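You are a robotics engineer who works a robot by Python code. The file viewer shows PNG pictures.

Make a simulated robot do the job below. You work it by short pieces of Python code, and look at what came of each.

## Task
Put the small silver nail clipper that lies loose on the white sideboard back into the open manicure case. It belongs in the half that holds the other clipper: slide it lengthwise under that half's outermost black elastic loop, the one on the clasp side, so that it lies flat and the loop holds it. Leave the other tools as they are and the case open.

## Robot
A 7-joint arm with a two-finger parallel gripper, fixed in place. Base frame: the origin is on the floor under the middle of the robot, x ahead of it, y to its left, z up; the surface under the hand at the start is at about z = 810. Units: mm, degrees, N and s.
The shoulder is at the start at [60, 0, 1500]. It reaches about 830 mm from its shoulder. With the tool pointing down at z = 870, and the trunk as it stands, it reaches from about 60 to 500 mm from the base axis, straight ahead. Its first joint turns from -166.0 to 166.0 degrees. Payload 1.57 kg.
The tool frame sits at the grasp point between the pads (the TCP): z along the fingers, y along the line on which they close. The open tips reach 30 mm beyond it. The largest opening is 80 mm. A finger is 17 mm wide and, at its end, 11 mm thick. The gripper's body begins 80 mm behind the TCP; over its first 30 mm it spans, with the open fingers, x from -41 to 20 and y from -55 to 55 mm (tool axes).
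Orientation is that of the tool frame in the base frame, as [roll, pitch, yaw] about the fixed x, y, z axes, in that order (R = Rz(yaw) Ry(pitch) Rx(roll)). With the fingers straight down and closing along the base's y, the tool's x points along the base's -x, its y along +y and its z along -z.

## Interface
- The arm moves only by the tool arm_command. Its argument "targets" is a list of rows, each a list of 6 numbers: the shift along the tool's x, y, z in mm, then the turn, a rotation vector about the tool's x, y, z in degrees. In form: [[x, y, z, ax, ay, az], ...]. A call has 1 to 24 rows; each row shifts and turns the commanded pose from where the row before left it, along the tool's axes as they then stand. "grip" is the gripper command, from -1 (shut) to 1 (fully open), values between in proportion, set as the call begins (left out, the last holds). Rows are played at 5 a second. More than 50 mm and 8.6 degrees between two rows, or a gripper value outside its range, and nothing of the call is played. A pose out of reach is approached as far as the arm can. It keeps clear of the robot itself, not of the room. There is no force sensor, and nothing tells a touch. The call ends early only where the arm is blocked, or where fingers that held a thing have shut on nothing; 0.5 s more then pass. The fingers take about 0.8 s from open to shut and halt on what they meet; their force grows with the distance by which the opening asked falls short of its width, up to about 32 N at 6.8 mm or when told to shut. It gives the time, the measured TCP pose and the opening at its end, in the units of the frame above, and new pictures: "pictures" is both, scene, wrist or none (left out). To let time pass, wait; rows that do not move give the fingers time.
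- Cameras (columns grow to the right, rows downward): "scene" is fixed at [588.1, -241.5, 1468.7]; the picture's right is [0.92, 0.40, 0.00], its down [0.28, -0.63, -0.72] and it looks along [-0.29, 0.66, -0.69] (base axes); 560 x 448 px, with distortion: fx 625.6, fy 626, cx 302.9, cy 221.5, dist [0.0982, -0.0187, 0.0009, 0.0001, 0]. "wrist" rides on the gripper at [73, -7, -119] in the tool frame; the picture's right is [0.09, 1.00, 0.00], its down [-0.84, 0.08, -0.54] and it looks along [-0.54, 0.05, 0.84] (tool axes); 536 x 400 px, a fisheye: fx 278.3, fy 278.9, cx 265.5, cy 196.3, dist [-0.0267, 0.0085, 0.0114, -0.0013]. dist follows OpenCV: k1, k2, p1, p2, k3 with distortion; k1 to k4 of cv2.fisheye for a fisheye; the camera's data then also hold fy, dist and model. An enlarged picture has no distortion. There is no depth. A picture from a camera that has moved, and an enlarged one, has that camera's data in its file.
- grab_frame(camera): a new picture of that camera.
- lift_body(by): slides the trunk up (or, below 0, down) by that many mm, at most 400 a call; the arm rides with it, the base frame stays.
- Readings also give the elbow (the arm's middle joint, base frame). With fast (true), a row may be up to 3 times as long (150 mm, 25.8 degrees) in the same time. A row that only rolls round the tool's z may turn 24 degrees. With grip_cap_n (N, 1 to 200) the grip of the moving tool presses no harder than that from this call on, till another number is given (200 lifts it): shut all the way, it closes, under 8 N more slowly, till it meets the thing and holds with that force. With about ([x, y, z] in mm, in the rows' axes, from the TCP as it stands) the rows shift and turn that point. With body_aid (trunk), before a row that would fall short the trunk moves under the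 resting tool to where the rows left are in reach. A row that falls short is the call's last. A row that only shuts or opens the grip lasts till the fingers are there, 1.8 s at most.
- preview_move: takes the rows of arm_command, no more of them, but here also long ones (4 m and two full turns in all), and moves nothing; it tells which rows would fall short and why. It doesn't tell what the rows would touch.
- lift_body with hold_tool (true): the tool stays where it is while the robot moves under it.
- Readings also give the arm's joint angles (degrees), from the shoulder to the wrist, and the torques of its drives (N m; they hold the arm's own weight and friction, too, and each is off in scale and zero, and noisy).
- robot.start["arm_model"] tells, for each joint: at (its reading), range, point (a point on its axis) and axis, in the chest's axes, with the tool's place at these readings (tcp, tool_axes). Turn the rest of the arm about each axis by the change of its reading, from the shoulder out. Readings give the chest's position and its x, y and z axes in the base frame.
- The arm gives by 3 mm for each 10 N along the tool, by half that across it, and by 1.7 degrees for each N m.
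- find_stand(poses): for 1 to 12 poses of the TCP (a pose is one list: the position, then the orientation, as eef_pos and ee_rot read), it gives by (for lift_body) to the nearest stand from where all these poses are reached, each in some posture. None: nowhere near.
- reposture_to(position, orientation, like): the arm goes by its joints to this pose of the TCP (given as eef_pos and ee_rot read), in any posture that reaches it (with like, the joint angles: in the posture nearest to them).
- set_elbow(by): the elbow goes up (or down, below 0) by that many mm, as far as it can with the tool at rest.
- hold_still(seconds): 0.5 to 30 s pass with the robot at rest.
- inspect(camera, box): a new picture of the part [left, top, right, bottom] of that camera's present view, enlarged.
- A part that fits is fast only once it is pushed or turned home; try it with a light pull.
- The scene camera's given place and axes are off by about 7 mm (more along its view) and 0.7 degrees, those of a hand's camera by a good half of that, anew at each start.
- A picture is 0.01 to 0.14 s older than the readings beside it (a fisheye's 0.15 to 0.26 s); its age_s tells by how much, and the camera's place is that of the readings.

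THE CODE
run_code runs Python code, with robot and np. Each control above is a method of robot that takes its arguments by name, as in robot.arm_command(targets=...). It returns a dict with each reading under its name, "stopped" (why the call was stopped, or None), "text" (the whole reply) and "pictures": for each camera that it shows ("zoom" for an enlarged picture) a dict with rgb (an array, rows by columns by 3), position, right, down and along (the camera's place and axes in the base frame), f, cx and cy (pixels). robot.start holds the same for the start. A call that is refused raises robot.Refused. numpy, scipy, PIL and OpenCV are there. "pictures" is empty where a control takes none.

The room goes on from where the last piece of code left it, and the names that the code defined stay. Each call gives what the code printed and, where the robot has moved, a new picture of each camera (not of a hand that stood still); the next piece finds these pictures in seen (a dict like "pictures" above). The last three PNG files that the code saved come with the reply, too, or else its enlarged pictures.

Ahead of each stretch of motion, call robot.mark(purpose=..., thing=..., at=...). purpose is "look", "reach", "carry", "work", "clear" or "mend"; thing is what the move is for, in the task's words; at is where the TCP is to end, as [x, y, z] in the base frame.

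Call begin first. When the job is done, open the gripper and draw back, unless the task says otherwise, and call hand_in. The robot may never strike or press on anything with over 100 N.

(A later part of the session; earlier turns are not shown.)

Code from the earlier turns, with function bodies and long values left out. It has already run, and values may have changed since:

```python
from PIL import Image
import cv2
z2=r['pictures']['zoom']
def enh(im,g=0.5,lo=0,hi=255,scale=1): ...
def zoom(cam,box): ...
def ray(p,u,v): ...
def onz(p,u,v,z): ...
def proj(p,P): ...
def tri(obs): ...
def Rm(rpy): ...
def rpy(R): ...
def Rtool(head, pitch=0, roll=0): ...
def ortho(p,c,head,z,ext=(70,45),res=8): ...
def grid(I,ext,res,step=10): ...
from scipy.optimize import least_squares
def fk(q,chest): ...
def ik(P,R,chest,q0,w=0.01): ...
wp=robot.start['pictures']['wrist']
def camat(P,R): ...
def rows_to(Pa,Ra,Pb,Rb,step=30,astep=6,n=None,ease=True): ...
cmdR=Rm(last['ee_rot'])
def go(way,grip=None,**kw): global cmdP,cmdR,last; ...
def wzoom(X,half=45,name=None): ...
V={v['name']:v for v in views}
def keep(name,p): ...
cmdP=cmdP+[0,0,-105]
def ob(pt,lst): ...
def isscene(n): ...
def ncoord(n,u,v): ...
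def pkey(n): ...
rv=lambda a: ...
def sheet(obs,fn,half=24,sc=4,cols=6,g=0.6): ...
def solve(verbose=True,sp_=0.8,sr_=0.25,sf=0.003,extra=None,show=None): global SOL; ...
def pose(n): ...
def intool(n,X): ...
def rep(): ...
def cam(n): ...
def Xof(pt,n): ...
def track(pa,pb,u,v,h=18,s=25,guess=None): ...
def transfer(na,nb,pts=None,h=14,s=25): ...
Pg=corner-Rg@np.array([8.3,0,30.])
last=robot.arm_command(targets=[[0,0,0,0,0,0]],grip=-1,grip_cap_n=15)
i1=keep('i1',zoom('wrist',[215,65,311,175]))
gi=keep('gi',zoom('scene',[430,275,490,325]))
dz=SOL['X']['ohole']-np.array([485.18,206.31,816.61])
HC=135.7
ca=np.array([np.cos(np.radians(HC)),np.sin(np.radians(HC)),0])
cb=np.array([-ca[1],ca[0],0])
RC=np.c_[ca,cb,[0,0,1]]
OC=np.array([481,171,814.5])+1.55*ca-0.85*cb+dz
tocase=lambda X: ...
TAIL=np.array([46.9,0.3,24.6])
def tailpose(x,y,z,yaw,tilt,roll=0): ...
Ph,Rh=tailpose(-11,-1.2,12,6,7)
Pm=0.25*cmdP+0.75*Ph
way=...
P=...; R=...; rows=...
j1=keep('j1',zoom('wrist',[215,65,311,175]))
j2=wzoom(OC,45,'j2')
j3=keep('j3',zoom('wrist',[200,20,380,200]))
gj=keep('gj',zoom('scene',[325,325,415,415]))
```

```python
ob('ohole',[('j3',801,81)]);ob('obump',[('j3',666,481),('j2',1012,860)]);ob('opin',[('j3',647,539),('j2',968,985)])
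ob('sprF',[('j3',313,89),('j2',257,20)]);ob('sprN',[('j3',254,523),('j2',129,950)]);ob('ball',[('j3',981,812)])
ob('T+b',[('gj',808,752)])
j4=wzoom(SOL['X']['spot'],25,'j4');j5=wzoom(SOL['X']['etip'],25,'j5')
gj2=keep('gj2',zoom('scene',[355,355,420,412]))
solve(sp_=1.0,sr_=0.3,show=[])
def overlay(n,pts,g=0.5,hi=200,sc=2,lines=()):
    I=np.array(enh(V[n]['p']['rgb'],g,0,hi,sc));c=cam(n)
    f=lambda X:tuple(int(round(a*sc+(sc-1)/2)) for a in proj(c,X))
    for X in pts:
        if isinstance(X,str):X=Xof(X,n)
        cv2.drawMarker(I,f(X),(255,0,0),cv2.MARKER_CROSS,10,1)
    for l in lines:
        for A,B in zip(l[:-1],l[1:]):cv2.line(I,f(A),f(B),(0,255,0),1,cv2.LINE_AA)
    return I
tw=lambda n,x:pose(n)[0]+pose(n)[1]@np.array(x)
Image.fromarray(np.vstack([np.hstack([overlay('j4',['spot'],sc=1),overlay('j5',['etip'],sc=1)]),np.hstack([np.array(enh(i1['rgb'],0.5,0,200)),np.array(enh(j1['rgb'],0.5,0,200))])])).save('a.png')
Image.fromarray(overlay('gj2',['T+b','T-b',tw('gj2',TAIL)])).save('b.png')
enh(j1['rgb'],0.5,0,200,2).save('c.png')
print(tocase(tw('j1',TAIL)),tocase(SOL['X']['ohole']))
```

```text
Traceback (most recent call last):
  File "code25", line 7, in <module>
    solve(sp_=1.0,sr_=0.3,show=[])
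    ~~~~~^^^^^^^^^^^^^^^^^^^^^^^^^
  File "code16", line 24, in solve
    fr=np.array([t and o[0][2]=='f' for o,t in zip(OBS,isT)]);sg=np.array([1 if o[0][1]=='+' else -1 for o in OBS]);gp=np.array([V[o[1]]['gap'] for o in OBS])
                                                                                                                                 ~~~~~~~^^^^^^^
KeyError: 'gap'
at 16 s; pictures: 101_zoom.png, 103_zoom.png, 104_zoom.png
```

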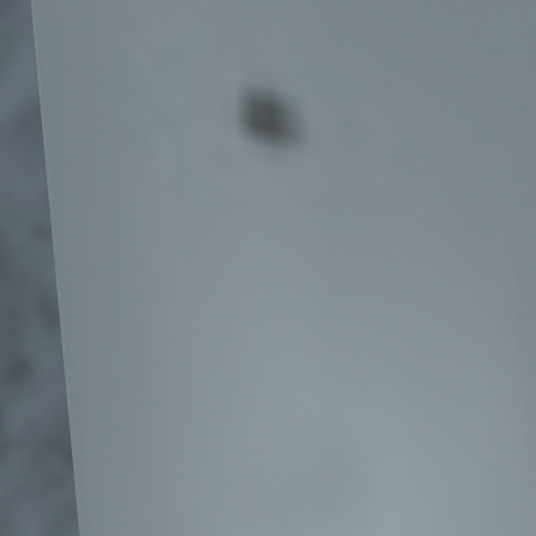

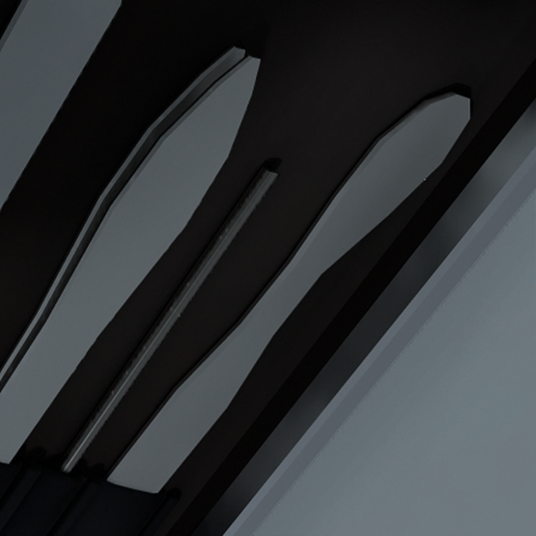

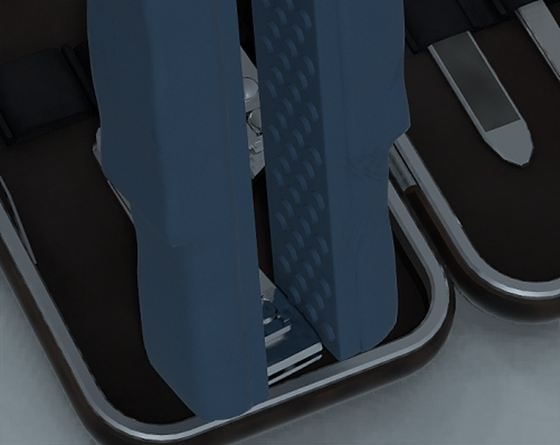

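```python
for n in V: V[n].setdefault('gap',10.6)
def nowcam():
    V['_']=dict(p=wp,P=np.array(last['eef_pos']),R=Rm(last['ee_rot']),gap=0);return cam('_')
def wzoom(X,half=45,name='_z'):
    u,v=proj(nowcam(),X);hv=half*0.75
    u=np.clip(u,half,536-half);v=np.clip(v,hv,400-hv)
    return keep(name,zoom('wrist',[int(u-half),int(v-hv),int(u+half),int(v+hv)]))
ob('spot',[('j4',267,118,1)]);ob('etip',[('j5',271,172,1)])
solve(sp_=1.0,sr_=0.3,show=[])
def overlay(n,pts,g=0.5,hi=200,sc=2,lines=()):
    I=np.array(enh(V[n]['p']['rgb'],g,0,hi,sc));c=cam(n)
    f=lambda X:tuple(int(round(a*sc+(sc-1)/2)) for a in proj(c,X))
    for X in pts:
        if isinstance(X,str):X=Xof(X,n)
        cv2.drawMarker(I,f(X),(255,0,0),cv2.MARKER_CROSS,10,1)
    for l in lines:
        for A,B in zip(l[:-1],l[1:]):cv2.line(I,f(A),f(B),(0,255,0),1,cv2.LINE_AA)
    return I
tw=lambda n,x:pose(n)[0]+pose(n)[1]@np.array(x)
Image.fromarray(np.hstack([np.array(enh(i1['rgb'][:,200:400],0.5,0,200,2)),np.array(enh(j1['rgb'][:,200:400],0.5,0,200,2))])).save('a.png')
Image.fromarray(overlay('gj2',['T+b','T-b',tw('gj2',TAIL)])).save('b.png')
Image.fromarray(np.vstack([np.array(grid(enh(ortho(cam(n),OC,HC,OC[2],(30,15),18),0.5,0,110),(30,15),18,5)) for n in('z4','j2')])).save('c.png')
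print(tocase(tw('j1',TAIL)),tocase(SOL['X']['ohole']))
```

```text
cost 42.73133964605115 wrist [-7.2  -0.05  1.13 -0.17  0.03 -0.16] [0.53 0.42 0.62 0.15 0.13 0.07] 
scene [ 2.88  0.84  0.07 -0.33 -0.01  0.  ] [2.2  2.03 2.49 0.14 0.14 0.1 ] 
fin [ 8.21 -7.97 29.98  0.84  0.02] [0.24 0.24 0.49 0.06 0.19] [  67.3    -7.29 -118.  ] f% [-0.11  0.04] zt 810.4360052084137 0.7286465146923006
[263.1 362.3 959.2] [ 0.59 -0.2  -0.59 -0.05 -0.03 -0.04]
[ 264.9  362.7 1096.1] [-0.85  0.09  1.39 -0.07 -0.07  0.15]
[350.5 349.2 963.1] [-1.41  0.35 -0.08  0.03  0.02 -0.09]
[446.4 338.2 971.6] [ 0.47 -0.72 -0.99 -0.07  0.13  0.11]
[520.9 140.2 860.4] [ 1.02  0.71  1.08  0.17 -0.09 -0.12]
[558.6 321.4 871.5] [ 1.48  0.02  0.77  0.11 -0.01  0.06]
[558.8 321.5 978.1] [-1.39 -0.37 -1.29 -0.02  0.36 -0.65]
[559.6 321.4 872.4] [ 0.16 -0.3  -0.89  0.04  0.08  0.04]
[574.4 327.  841.9] [-0.16  0.39  0.59  0.18 -0.01  0.08]
rms 0.628550655698329 [('pin', 'w0', 1.8), ('hcL', 'w0', 1.9)]
[-13.66  -2.36  10.7 ] [ 20.33 -27.03   1.47]
at 16 s; pictures: a.png, b.png, c.png
```

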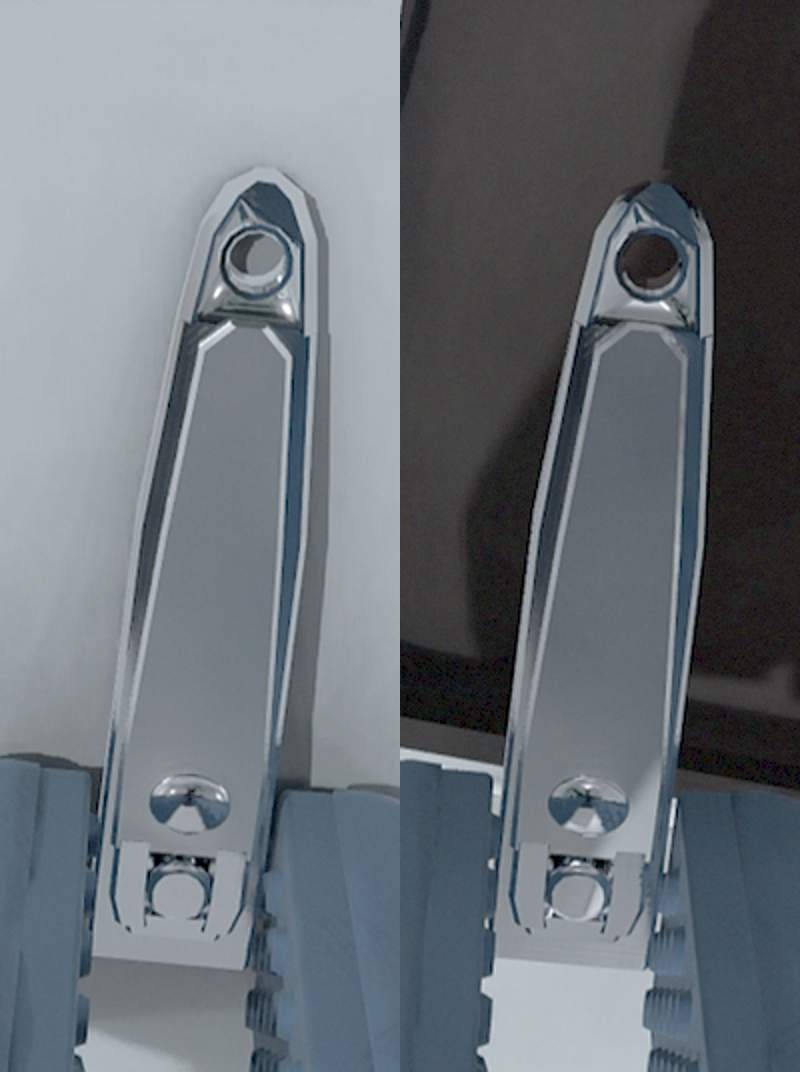

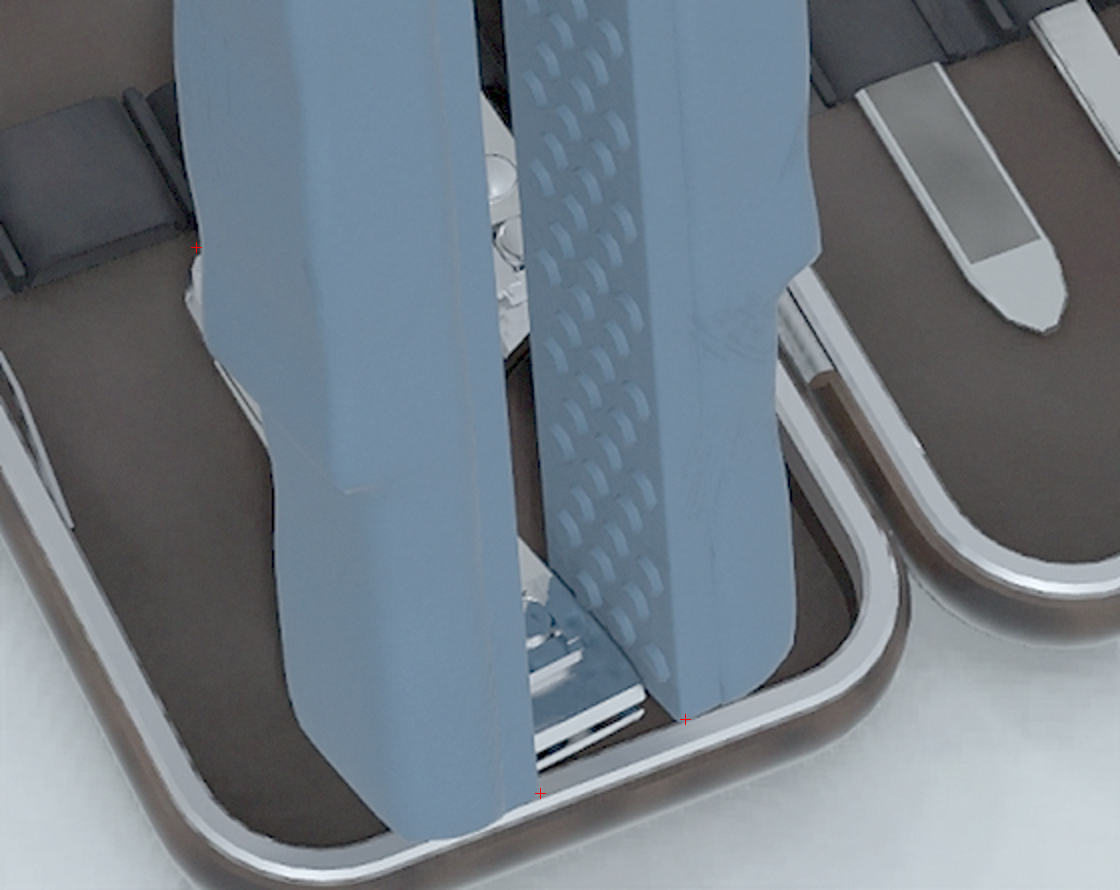

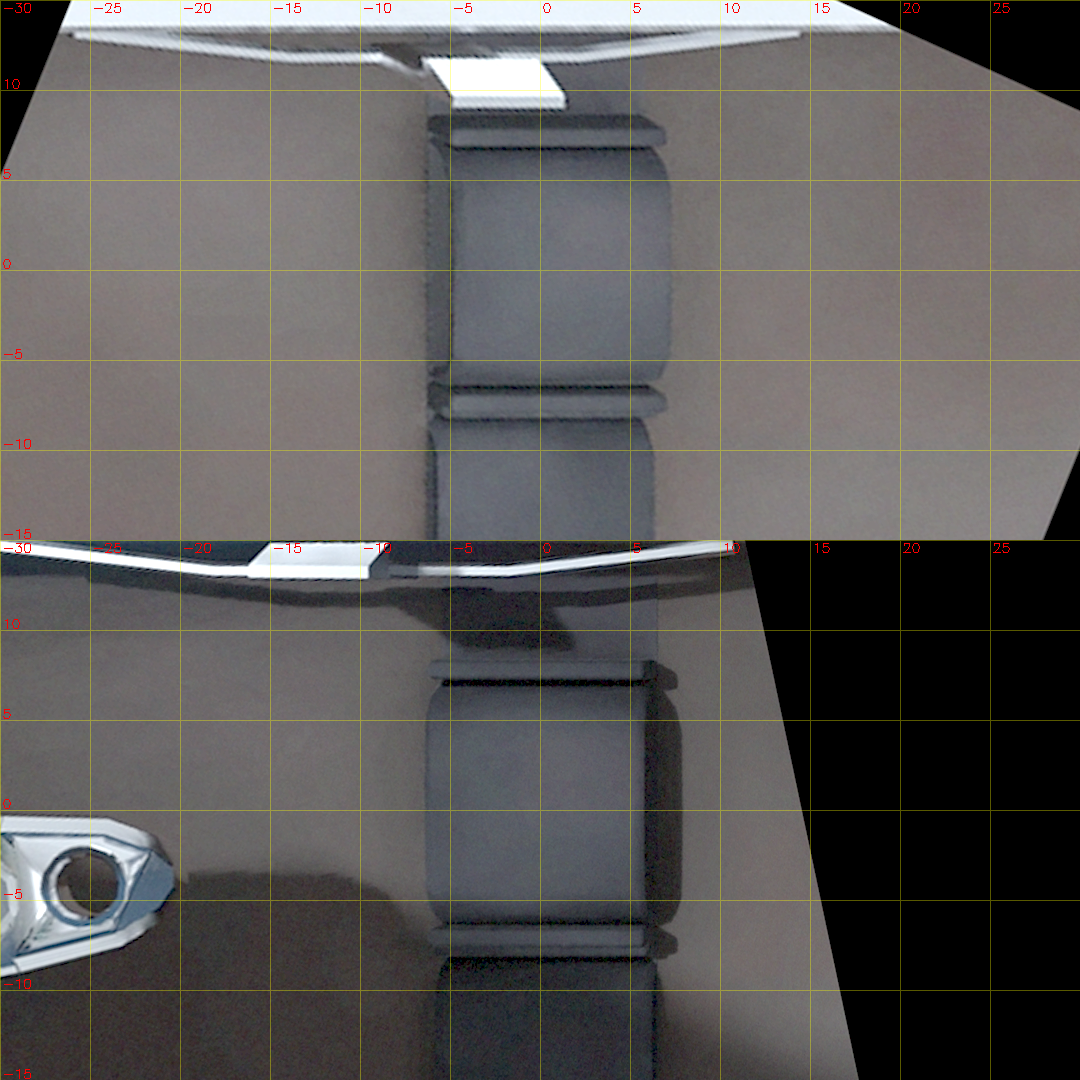

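```python
OC=OC+RC@np.array([0.1,0.45,-0.72]);print(OC,OC[2]-SOL['zt'])
def toolray(n,u,v):
    o,d=ray(cam(n),u,v);P,R=pose(n);return R.T@(o-P),R.T@d
hh=intool('h1',SOL['X']['hole']);pp=intool('h1',SOL['X']['pin']);print(hh,pp,SOL['X']['hole'][2]-SOL['zt'])
o,d=toolray('j1',651/2-.25,262/2-.25);HOLE=o+d*(hh[2]-0.05-o[2])/d[2]
o,d=toolray('j1',576/2-.25,895/2-.25);PIN=o+d*(pp[2]-0.05-o[2])/d[2];print(HOLE,PIN)
tip=onz(cam('h1'),667/2,170/2,SOL['zt']+0.9);print('tip-hole',np.linalg.norm((tip-SOL['X']['hole'])[:2]))
TAIL=HOLE+np.linalg.norm((tip-SOL['X']['hole'])[:2])*np.array([0.988,0,-0.156])+(SOL['X']['hole'][2]-SOL['zt'])*np.array([0.156,0,0.988]);print(TAIL)
print(tocase(tw('j1',TAIL)))
# reference features
WF=[(SOL['X'][k],'j3',1) for k in('ohole','obump','opin','sprF','sprN','ball')]+[(SOL['X']['spot'],'j4',0)]
WF+=[(onz(cam('j3'),u/2,v/2,z),'j3',c) for u,v,z,c in[(865,700,OC[2]+0.8,1),(935,780,OC[2]+1.5,1),(590,570,OC[2]+4,1),(213,380,OC[2]+5,1),(228,250,OC[2]+5,1),(760,915,SOL['zt']+0.8,0),(113,983,SOL['zt'],0)]]
def ontool(n,u,v,ax,val):
    o,d=toolray(n,u/2,v/2);return o+d*(val-o[ax])/d[ax]
SF=[ontool('gj',478,131,0,-20),ontool('gj',607,71,0,-20),ontool('gj',790,715,1,6),ontool('gj',760,500,1,6),ontool('gj',740,330,1,6)];print(SF)
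SC=[onz(cam('z2'),u/2,v/2,OC[2]+z) for u,v,z in[(285,468,5),(325,550,5),(200,140,6),(1040,490,1),(530,845,6)]]
def gray(im): return np.sqrt(cv2.cvtColor(im,cv2.COLOR_RGB2GRAY).astype(np.float32))
def peak(W,T):
    m=cv2.matchTemplate(W,T,cv2.TM_CCOEFF_NORMED);j,i=np.unravel_index(m[1:-1,1:-1].argmax(),(m.shape[0]-2,m.shape[1]-2));i+=1;j+=1
    du=0.5*(m[j,i-1]-m[j,i+1])/(m[j,i-1]-2*m[j,i]+m[j,i+1]-1e-9);dv=0.5*(m[j-1,i]-m[j+1,i])/(m[j-1,i]-2*m[j,i]+m[j+1,i]-1e-9)
    return i+du-(m.shape[1]-1)/2,j+dv-(m.shape[0]-1)/2,m[j,i]
CASE=np.zeros(3);DP=SOL['dp'][pkey('j1')].copy()
def cmove(X,c): return OC+RC@np.array([c[0],c[1],0])+rv([0,0,c[2]])@(X-OC)
def incase(X): return RC.T@rv([0,0,-CASE[2]])@(X-cmove(OC,CASE))
def fromcase(x): return cmove(OC+RC@np.array(x,float),CASE)
def measure(t,box=[200,10,380,190]):
    global CASE,DP
    keep(t+'w',zoom('wrist',box));keep(t+'s',zoom('scene',[325,325,415,415]))
    k=pkey(t+'w');SOL['dp'][k]=DP.copy()
    wzoom(SOL['X']['spot'],30,t+'x');wzoom(cmove(OC,CASE)-4*ca,45,t+'l');keep(t+'z',zoom('scene',[340,345,395,389]))
    for it in range(2):
        oo=[]
        for X,ref,c in WF:
            Xn=cmove(X,CASE) if c else X
            for n in (t+'w',t+'x'):
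                uv=proj(cam(n),Xn)
                if min(uv)<18 or max(uv)>518:continue
                T=gray(ortho(cam(ref),X,HC,X[2],(3,3),8));W=gray(ortho(cam(n),Xn,HC+c*CASE[2],X[2],(6,6),8))
                du,dv,s=peak(W,T)
                if s>0.6:oo.append(('w',n,X,c,proj(cam(n),Xn+rv([0,0,c*CASE[2]])@(ca*du-cb*dv)/8)))
        for x in SF:
            uv,s=track(gj,V[t+'s']['p'],*proj(cam('gj'),tw('gj',x)),h=11,s=7 if it else 9,guess=proj(cam(t+'s'),tw(t+'s',x)))
            if s>0.8 and min(uv)>11:oo.append(('t',t+'s',x,0,uv))
        for X in SC:
            uv,s=track(z2,V[t+'s']['p'],*proj(cam('z2'),X),h=14,s=40,guess=proj(cam(t+'s'),cmove(X,CASE)))
            if s>0.85:oo.append(('w',t+'s',X,1,uv))
        def res(x):
            SOL['dp'][k]=x[:6];cs={n:cam(n) for n in (t+'w',t+'x',t+'s')}
            e=np.concatenate([proj(cs[n],tw(n,X) if ty=='t' else (cmove(X,x[6:]) if c else X))-uv for ty,n,X,c,uv in oo])/0.5
            return np.r_[e/(1+(e/2)**2)**0.25,x[:3]/2,x[3:6]/0.3,x[6:]/50]
        s=least_squares(res,np.r_[SOL['dp'][k],CASE]);SOL['dp'][k]=s.x[:6];CASE=s.x[6:]
    DP=s.x[:6].copy();P,R=pose(t+'w');Rc=rv([0,0,-CASE[2]])@R;e=rpy(Rc)
    print('n',[sum(o[1][-1]==a and o[0]==b for o in oo) for a,b in('ww','xw','st','sw')],'rms',round(float(np.sqrt((s.fun[:-9]**2).mean())*0.5),2),'dp',DP,'case',CASE)
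    print('tail',incase(P+R@TAIL),'yaw,tilt,roll',np.array([e[2]-HC,e[1]-9,(e[0]%360)-180]),'outer finger front',incase(P+R@[8.3,-(last['finger_gap']/2+11),30]),'true-cmd',RC.T@(P-cmdP))
def show(t):
    enh(V[t+'l']['p']['rgb'],0.5,0,200,2).save('a.png');enh(V[t+'z']['p']['rgb'],0.5,0,160,2).save('b.png');enh(V[t+'w']['p']['rgb'],0.5,0,200,2).save('c.png')
measure('k')
def step(t,x,y,z,dyaw=0,dtilt=0,n=3,settle=2,pt=None,**kw):
    pt=TAIL if pt is None else np.array(pt)
    d=fromcase([x,y,z])-tw(t+'w',pt);R=rv([0,0,dyaw])@cmdR@rv([0,-dtilt,0]);P=cmdP+cmdR@pt+d-R@pt
    print('shift',RC.T@d);go([(P,R,dict(n=n)),(P,R,dict(n=settle))],**kw)
step('k',-9.5,-1,1.8,n=4)
measure('l');show('l')
```

```text
[480.04 172.26 813.51] 3.0706344793974267
[41.23  0.51 23.66] [ 2.65  0.14 24.45] 2.1507977267594924
[41.26  0.15 23.61] [ 2.82 -0.17 24.4 ]
tip-hole 4.509068631689366
[46.05  0.15 25.03]
[-14.7   -2.75  11.24]
[array([-20.  , -33.95, -89.39]), array([-20.  , -18.79, -89.47]), array([-4.23,  6.  , 27.43]), array([-1.46,  6.  , -3.04]), array([ -0.12,   6.  , -26.95])]
n [13, 1, 5, 5] rms 0.05 dp [ 1.01  0.68  1.09  0.17 -0.08 -0.15] case [ 0.01 -0.   -0.01]
tail [-14.72  -2.74  11.26] yaw,tilt,roll [6.31 6.96 0.22] outer finger front [-53.95   9.49  16.92] true-cmd [-2.66 -1.43 -1.31]
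shift [ 5.22  1.74 -9.46]
time: 17.2
eef_pos: [515.9, 142.9, 851.7]
ee_rot: [-179.6, 16.0, 142.2]
finger_gap: 10.6
joint angles: [-47.7, 28.7, 33.4, 85.8, -28.9, -99.3, 46.9]
joint torques: [0.54, 10.02, -1.48, 4.71, 0.07, 0.2, -0.06]
elbow: [179.2, 110.3, 994.1]
joints allow a turn about the tool's z of: [140.0, -230.0]
trunk travel left (down, up): [-620.0, 370.0]
chest position: [0.3, -0.2, 1245.2]
chest axes: [[1.0, 0.0, 0.0], [0.0, 1.0, 0.0], [0.0, 0.0, 1.0]]
stopped None err [ 1.84 -1.22 -1.65] [ 0.26 -0.   -0.48]
n [12, 1, 5, 5] rms 0.36 dp [ 0.96  0.29  0.75 -0.05 -0.05 -0.1 ] case [ 0.05 -0.08  0.02]
tail [-9.62 -0.64  2.14] yaw,tilt,roll [6.38 7.07 0.41] outer finger front [-48.84  11.56   7.93] true-cmd [-2.65 -1.29 -0.9 ]
at 17 s; pictures: scene, wrist, a.png, b.png, c.png
```

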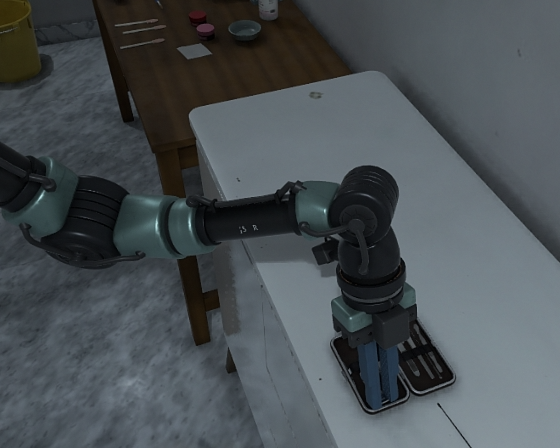

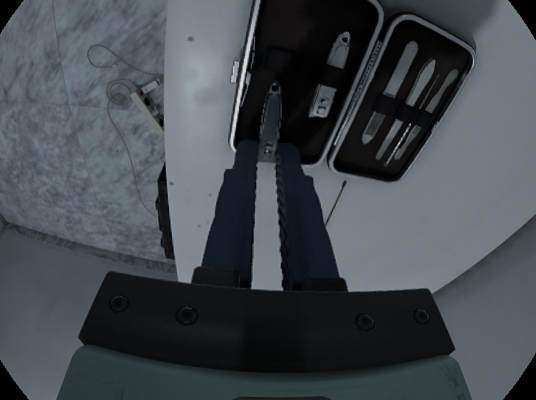

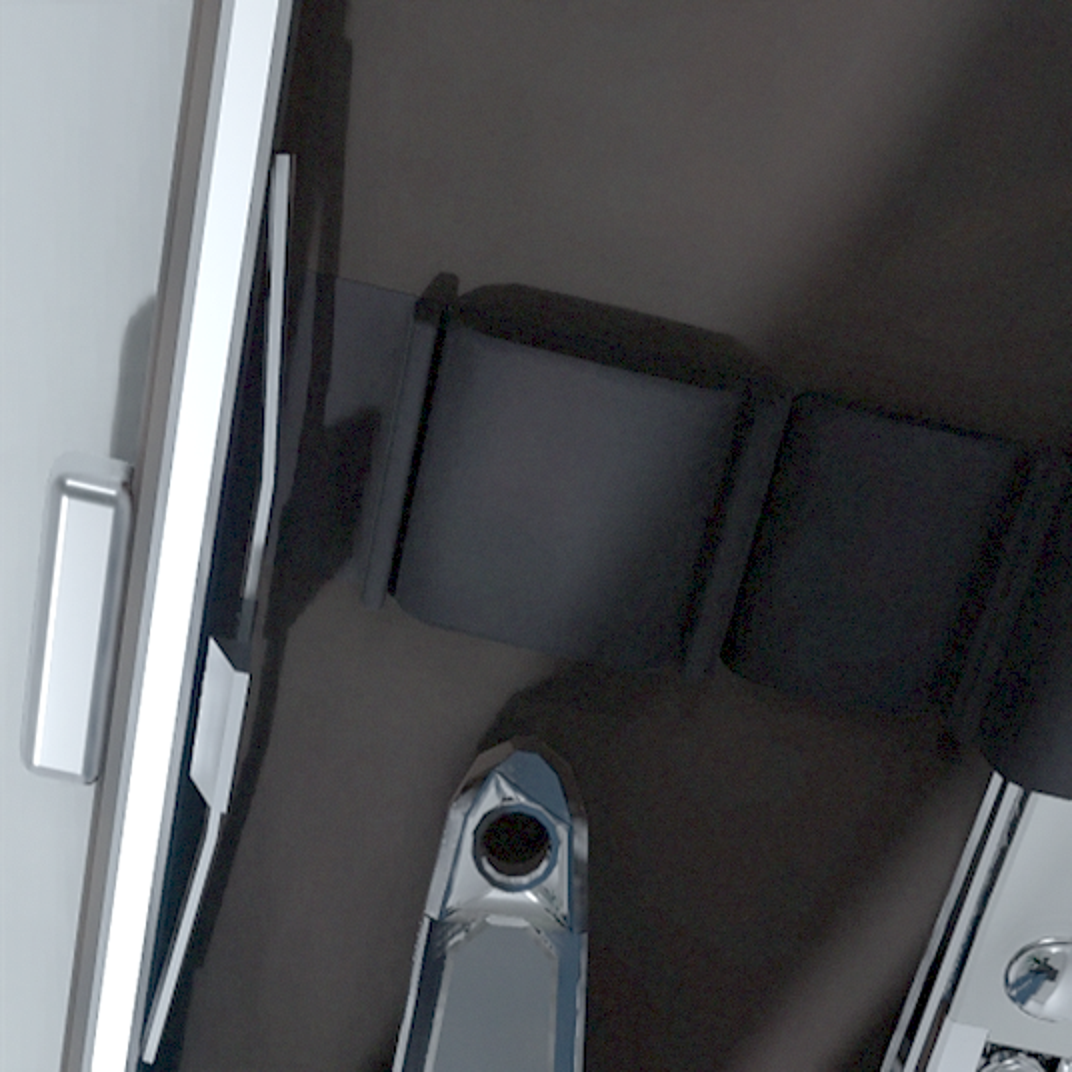

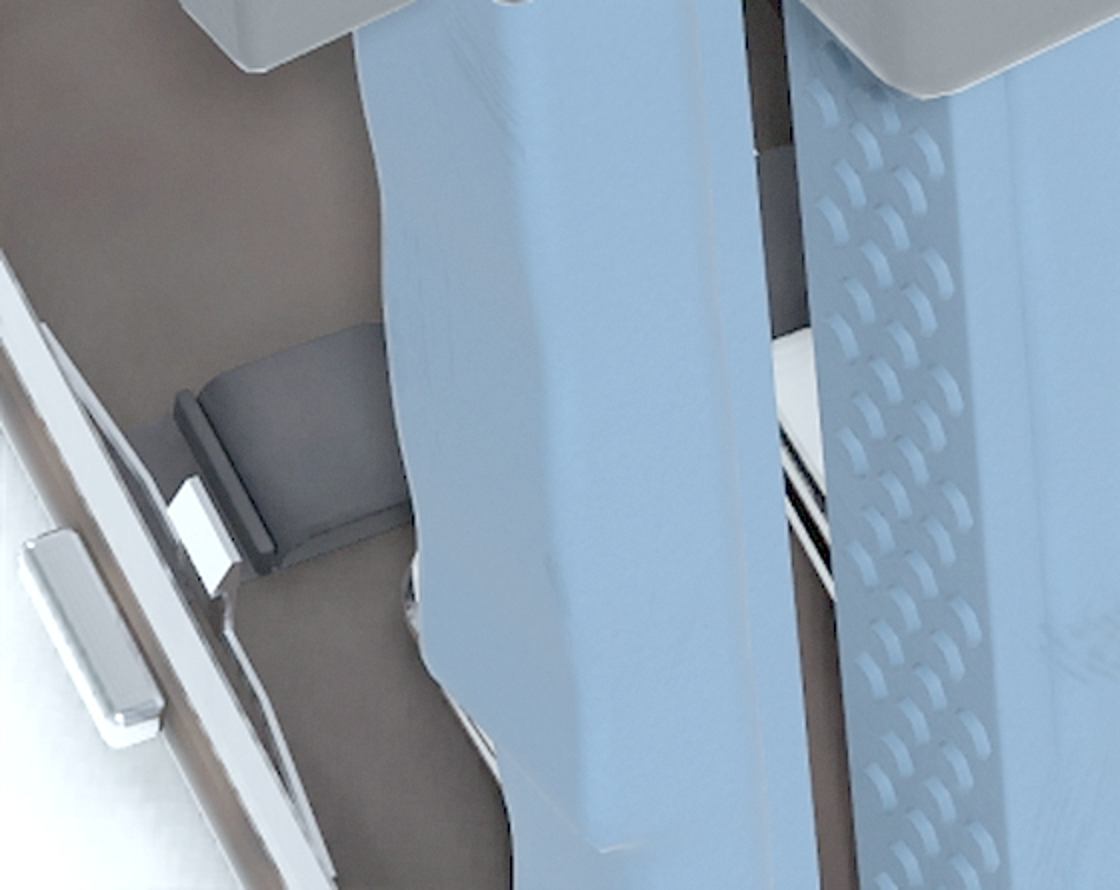

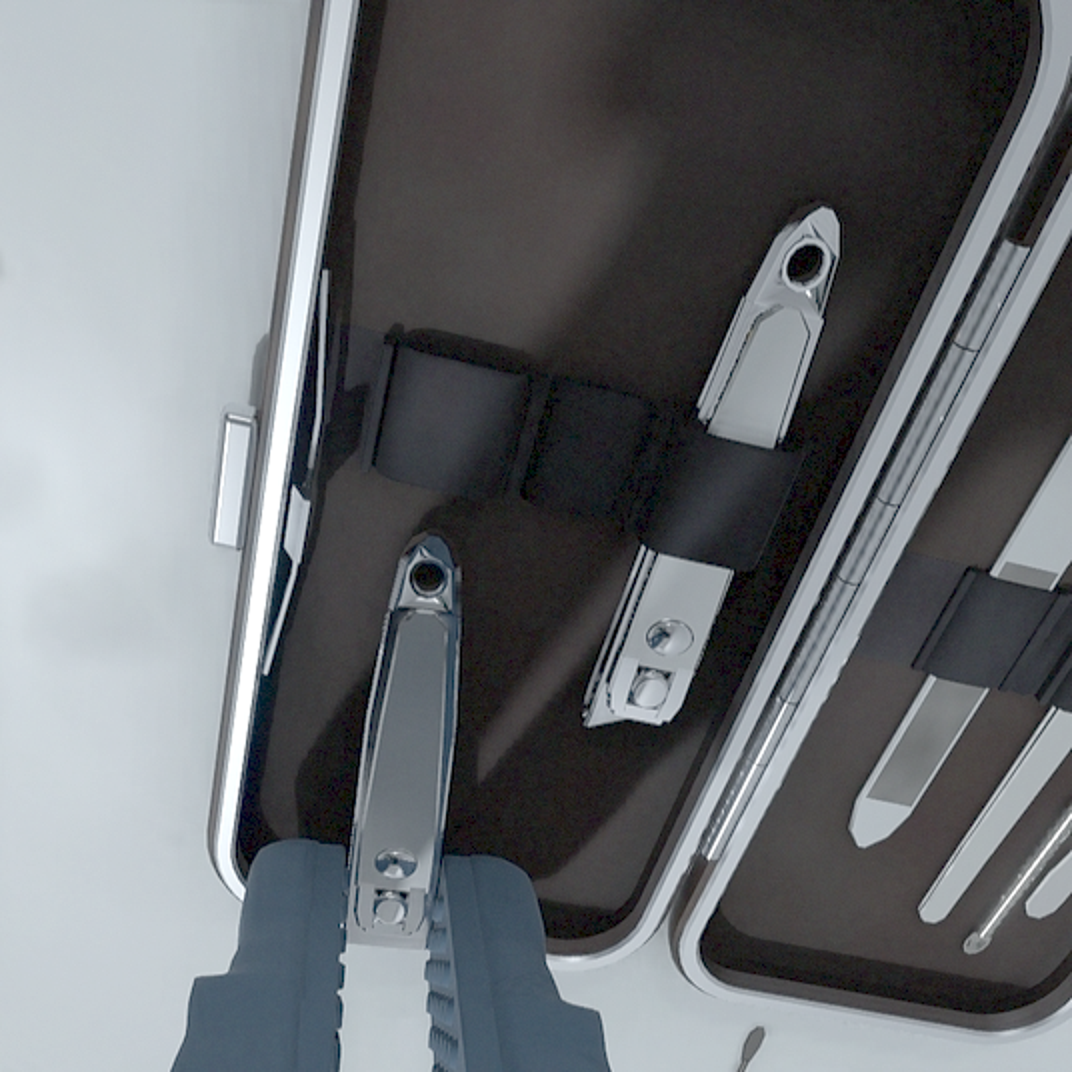

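```python
step('l',-8.2,-0.8,0.0,dtilt=-0.7,n=2)
measure('m');show('m')
```

```text
shift [ 1.42 -0.16 -2.14]
time: 18.1
eef_pos: [515.0, 144.2, 847.9]
ee_rot: [179.9, 15.0, 141.9]
finger_gap: 10.7
joint angles: [-47.7, 28.7, 33.8, 85.5, -27.9, -99.2, 47.0]
joint torques: [0.41, 9.86, -1.21, 4.53, 0.09, 0.24, -0.04]
elbow: [184.9, 113.5, 993.1]
joints allow a turn about the tool's z of: [140.0, -230.0]
trunk travel left (down, up): [-620.0, 370.0]
chest position: [0.3, -0.2, 1245.2]
chest axes: [[1.0, 0.0, 0.0], [0.0, 1.0, 0.0], [0.0, 0.0, 1.0]]
stopped None err [ 1.49 -0.75 -2.85] [-0.15  0.3  -0.19]
n [11, 1, 4, 5] rms 0.35 dp [ 1.31  0.38  1.76 -0.21 -0.21  0.08] case [ 0.04 -0.05  0.02]
tail [-7.73 -1.5  -0.14] yaw,tilt,roll [ 6.27  6.3  -0.06] outer finger front [-47.04  10.78   5.01] true-cmd [-2.27 -1.69 -1.09]
at 18 s; pictures: scene, wrist, a.png, b.png, c.png
```

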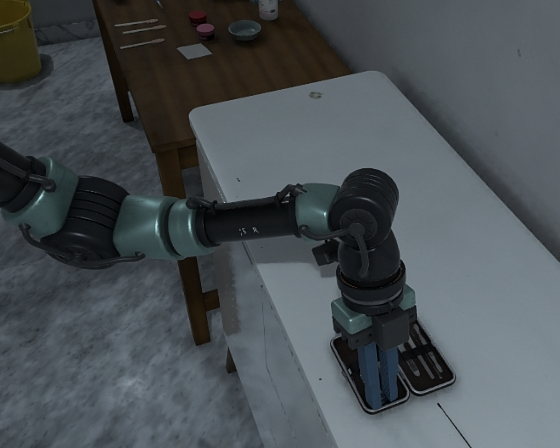

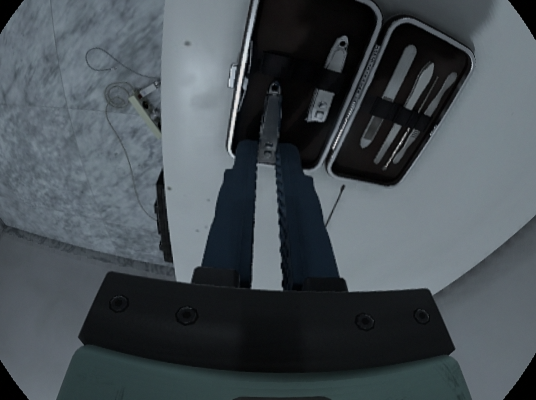

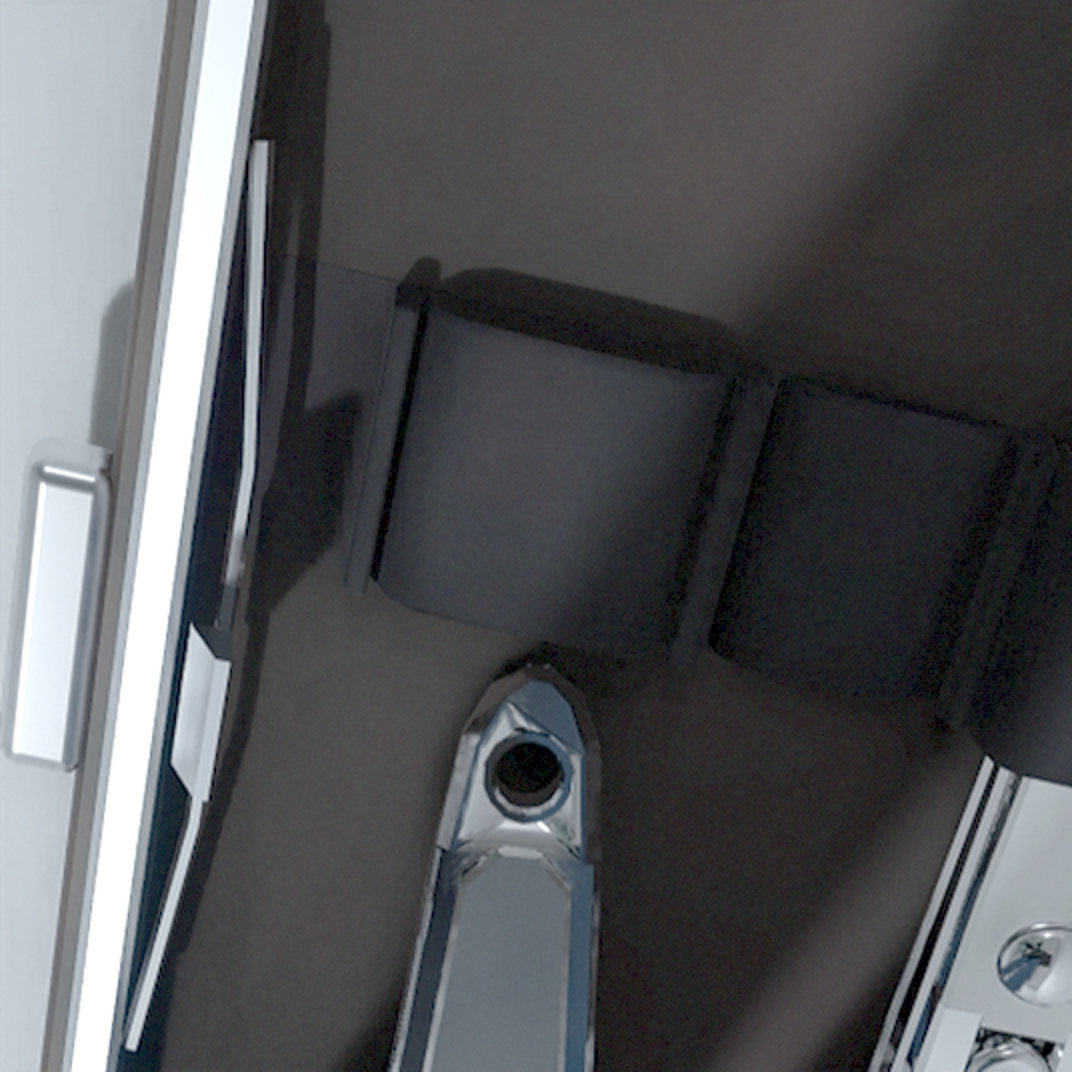

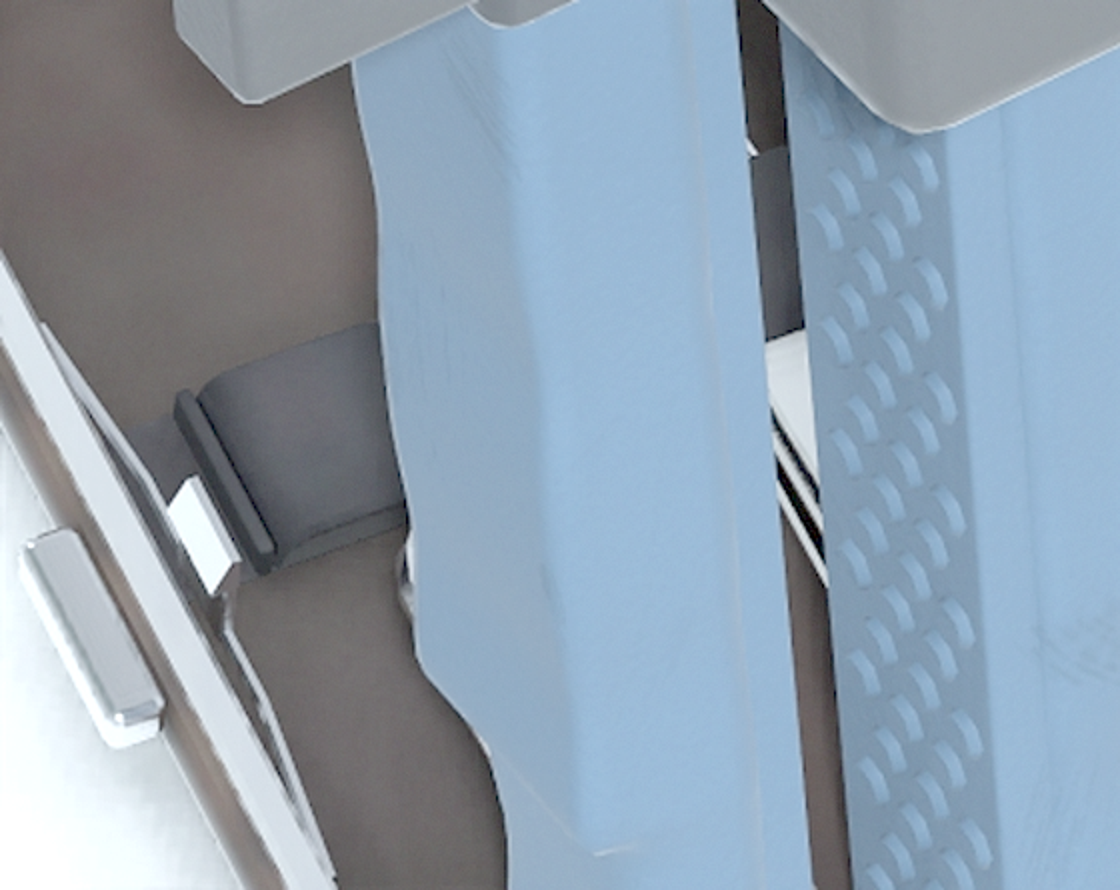

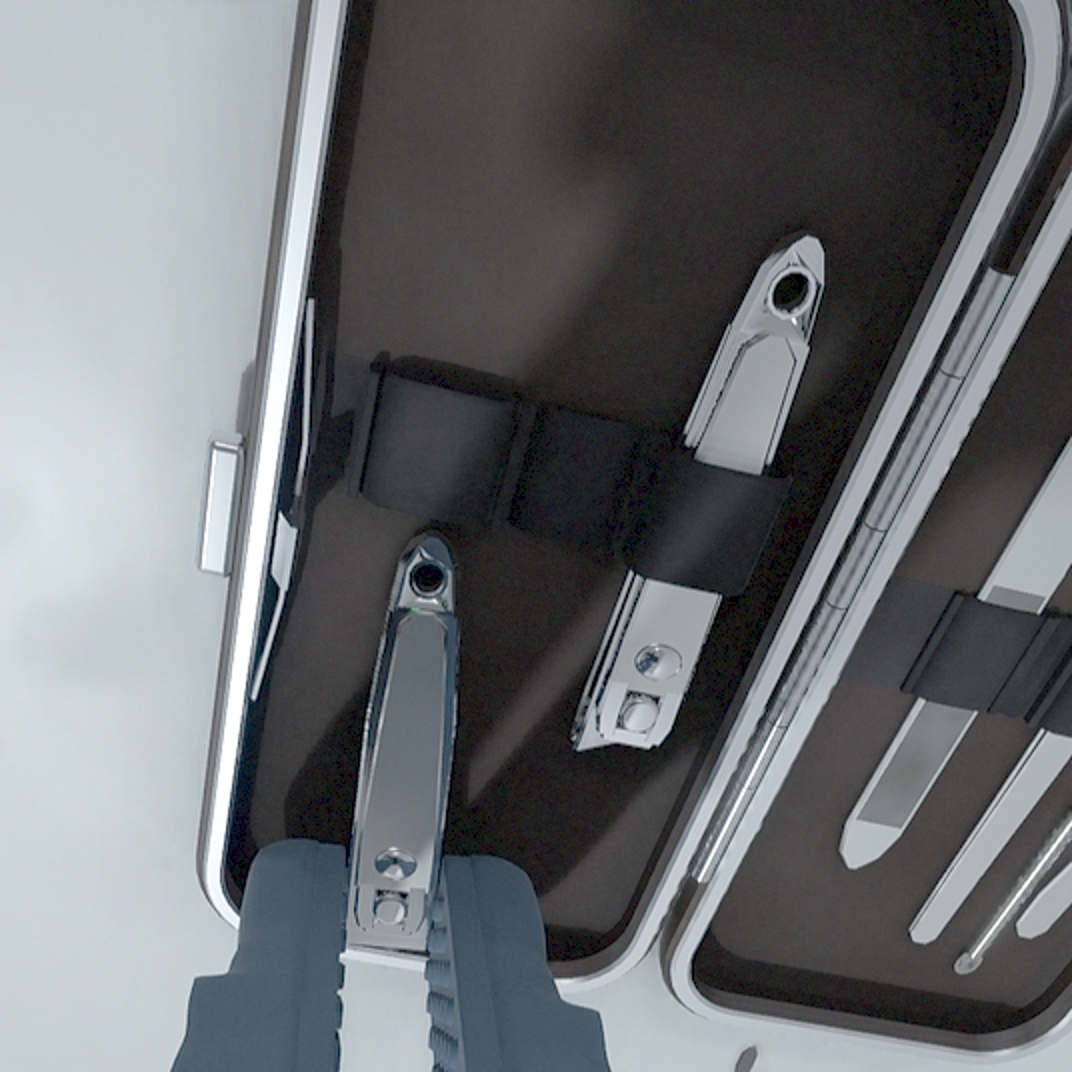

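```python
robot.mark(purpose='work',thing='small silver nail clipper',at=[float(a) for a in tailpose(10,0.5,0,6,2)[0]])
step('m',-2.5,-0.7,-0.15,dtilt=-1.0,n=4)
measure('n');show('n')
```

```text
shift [ 5.23  0.8  -0.01]
time: 19.4
eef_pos: [511.9, 145.8, 847.8]
ee_rot: [-179.9, 14.4, 142.0]
finger_gap: 10.7
joint angles: [-48.0, 28.7, 33.8, 85.7, -27.6, -99.9, 47.1]
joint torques: [0.42, 10.09, -1.55, 4.49, 0.08, 0.24, -0.03]
elbow: [184.9, 113.5, 993.1]
joints allow a turn about the tool's z of: [150.0, -240.0]
trunk travel left (down, up): [-620.0, 370.0]
chest position: [0.4, -0.2, 1245.2]
chest axes: [[1.0, 0.0, -0.0001], [0.0, 1.0, 0.0], [0.0001, 0.0, 1.0]]
stopped None err [ 2.2  -1.84 -2.28] [ 0.03 -0.1  -0.29]
n [11, 1, 4, 5] rms 0.38 dp [ 0.81  1.27  1.58 -0.14 -0.09 -0.07] case [ 1.32 -0.03 -0.62]
tail [-4.23 -0.72  0.07] yaw,tilt,roll [6.87 5.56 0.15] outer finger front [-43.71  11.15   4.79] true-cmd [-2.56 -1.7  -0.69]
at 20 s; pictures: scene, wrist, a.png, b.png, c.png
```

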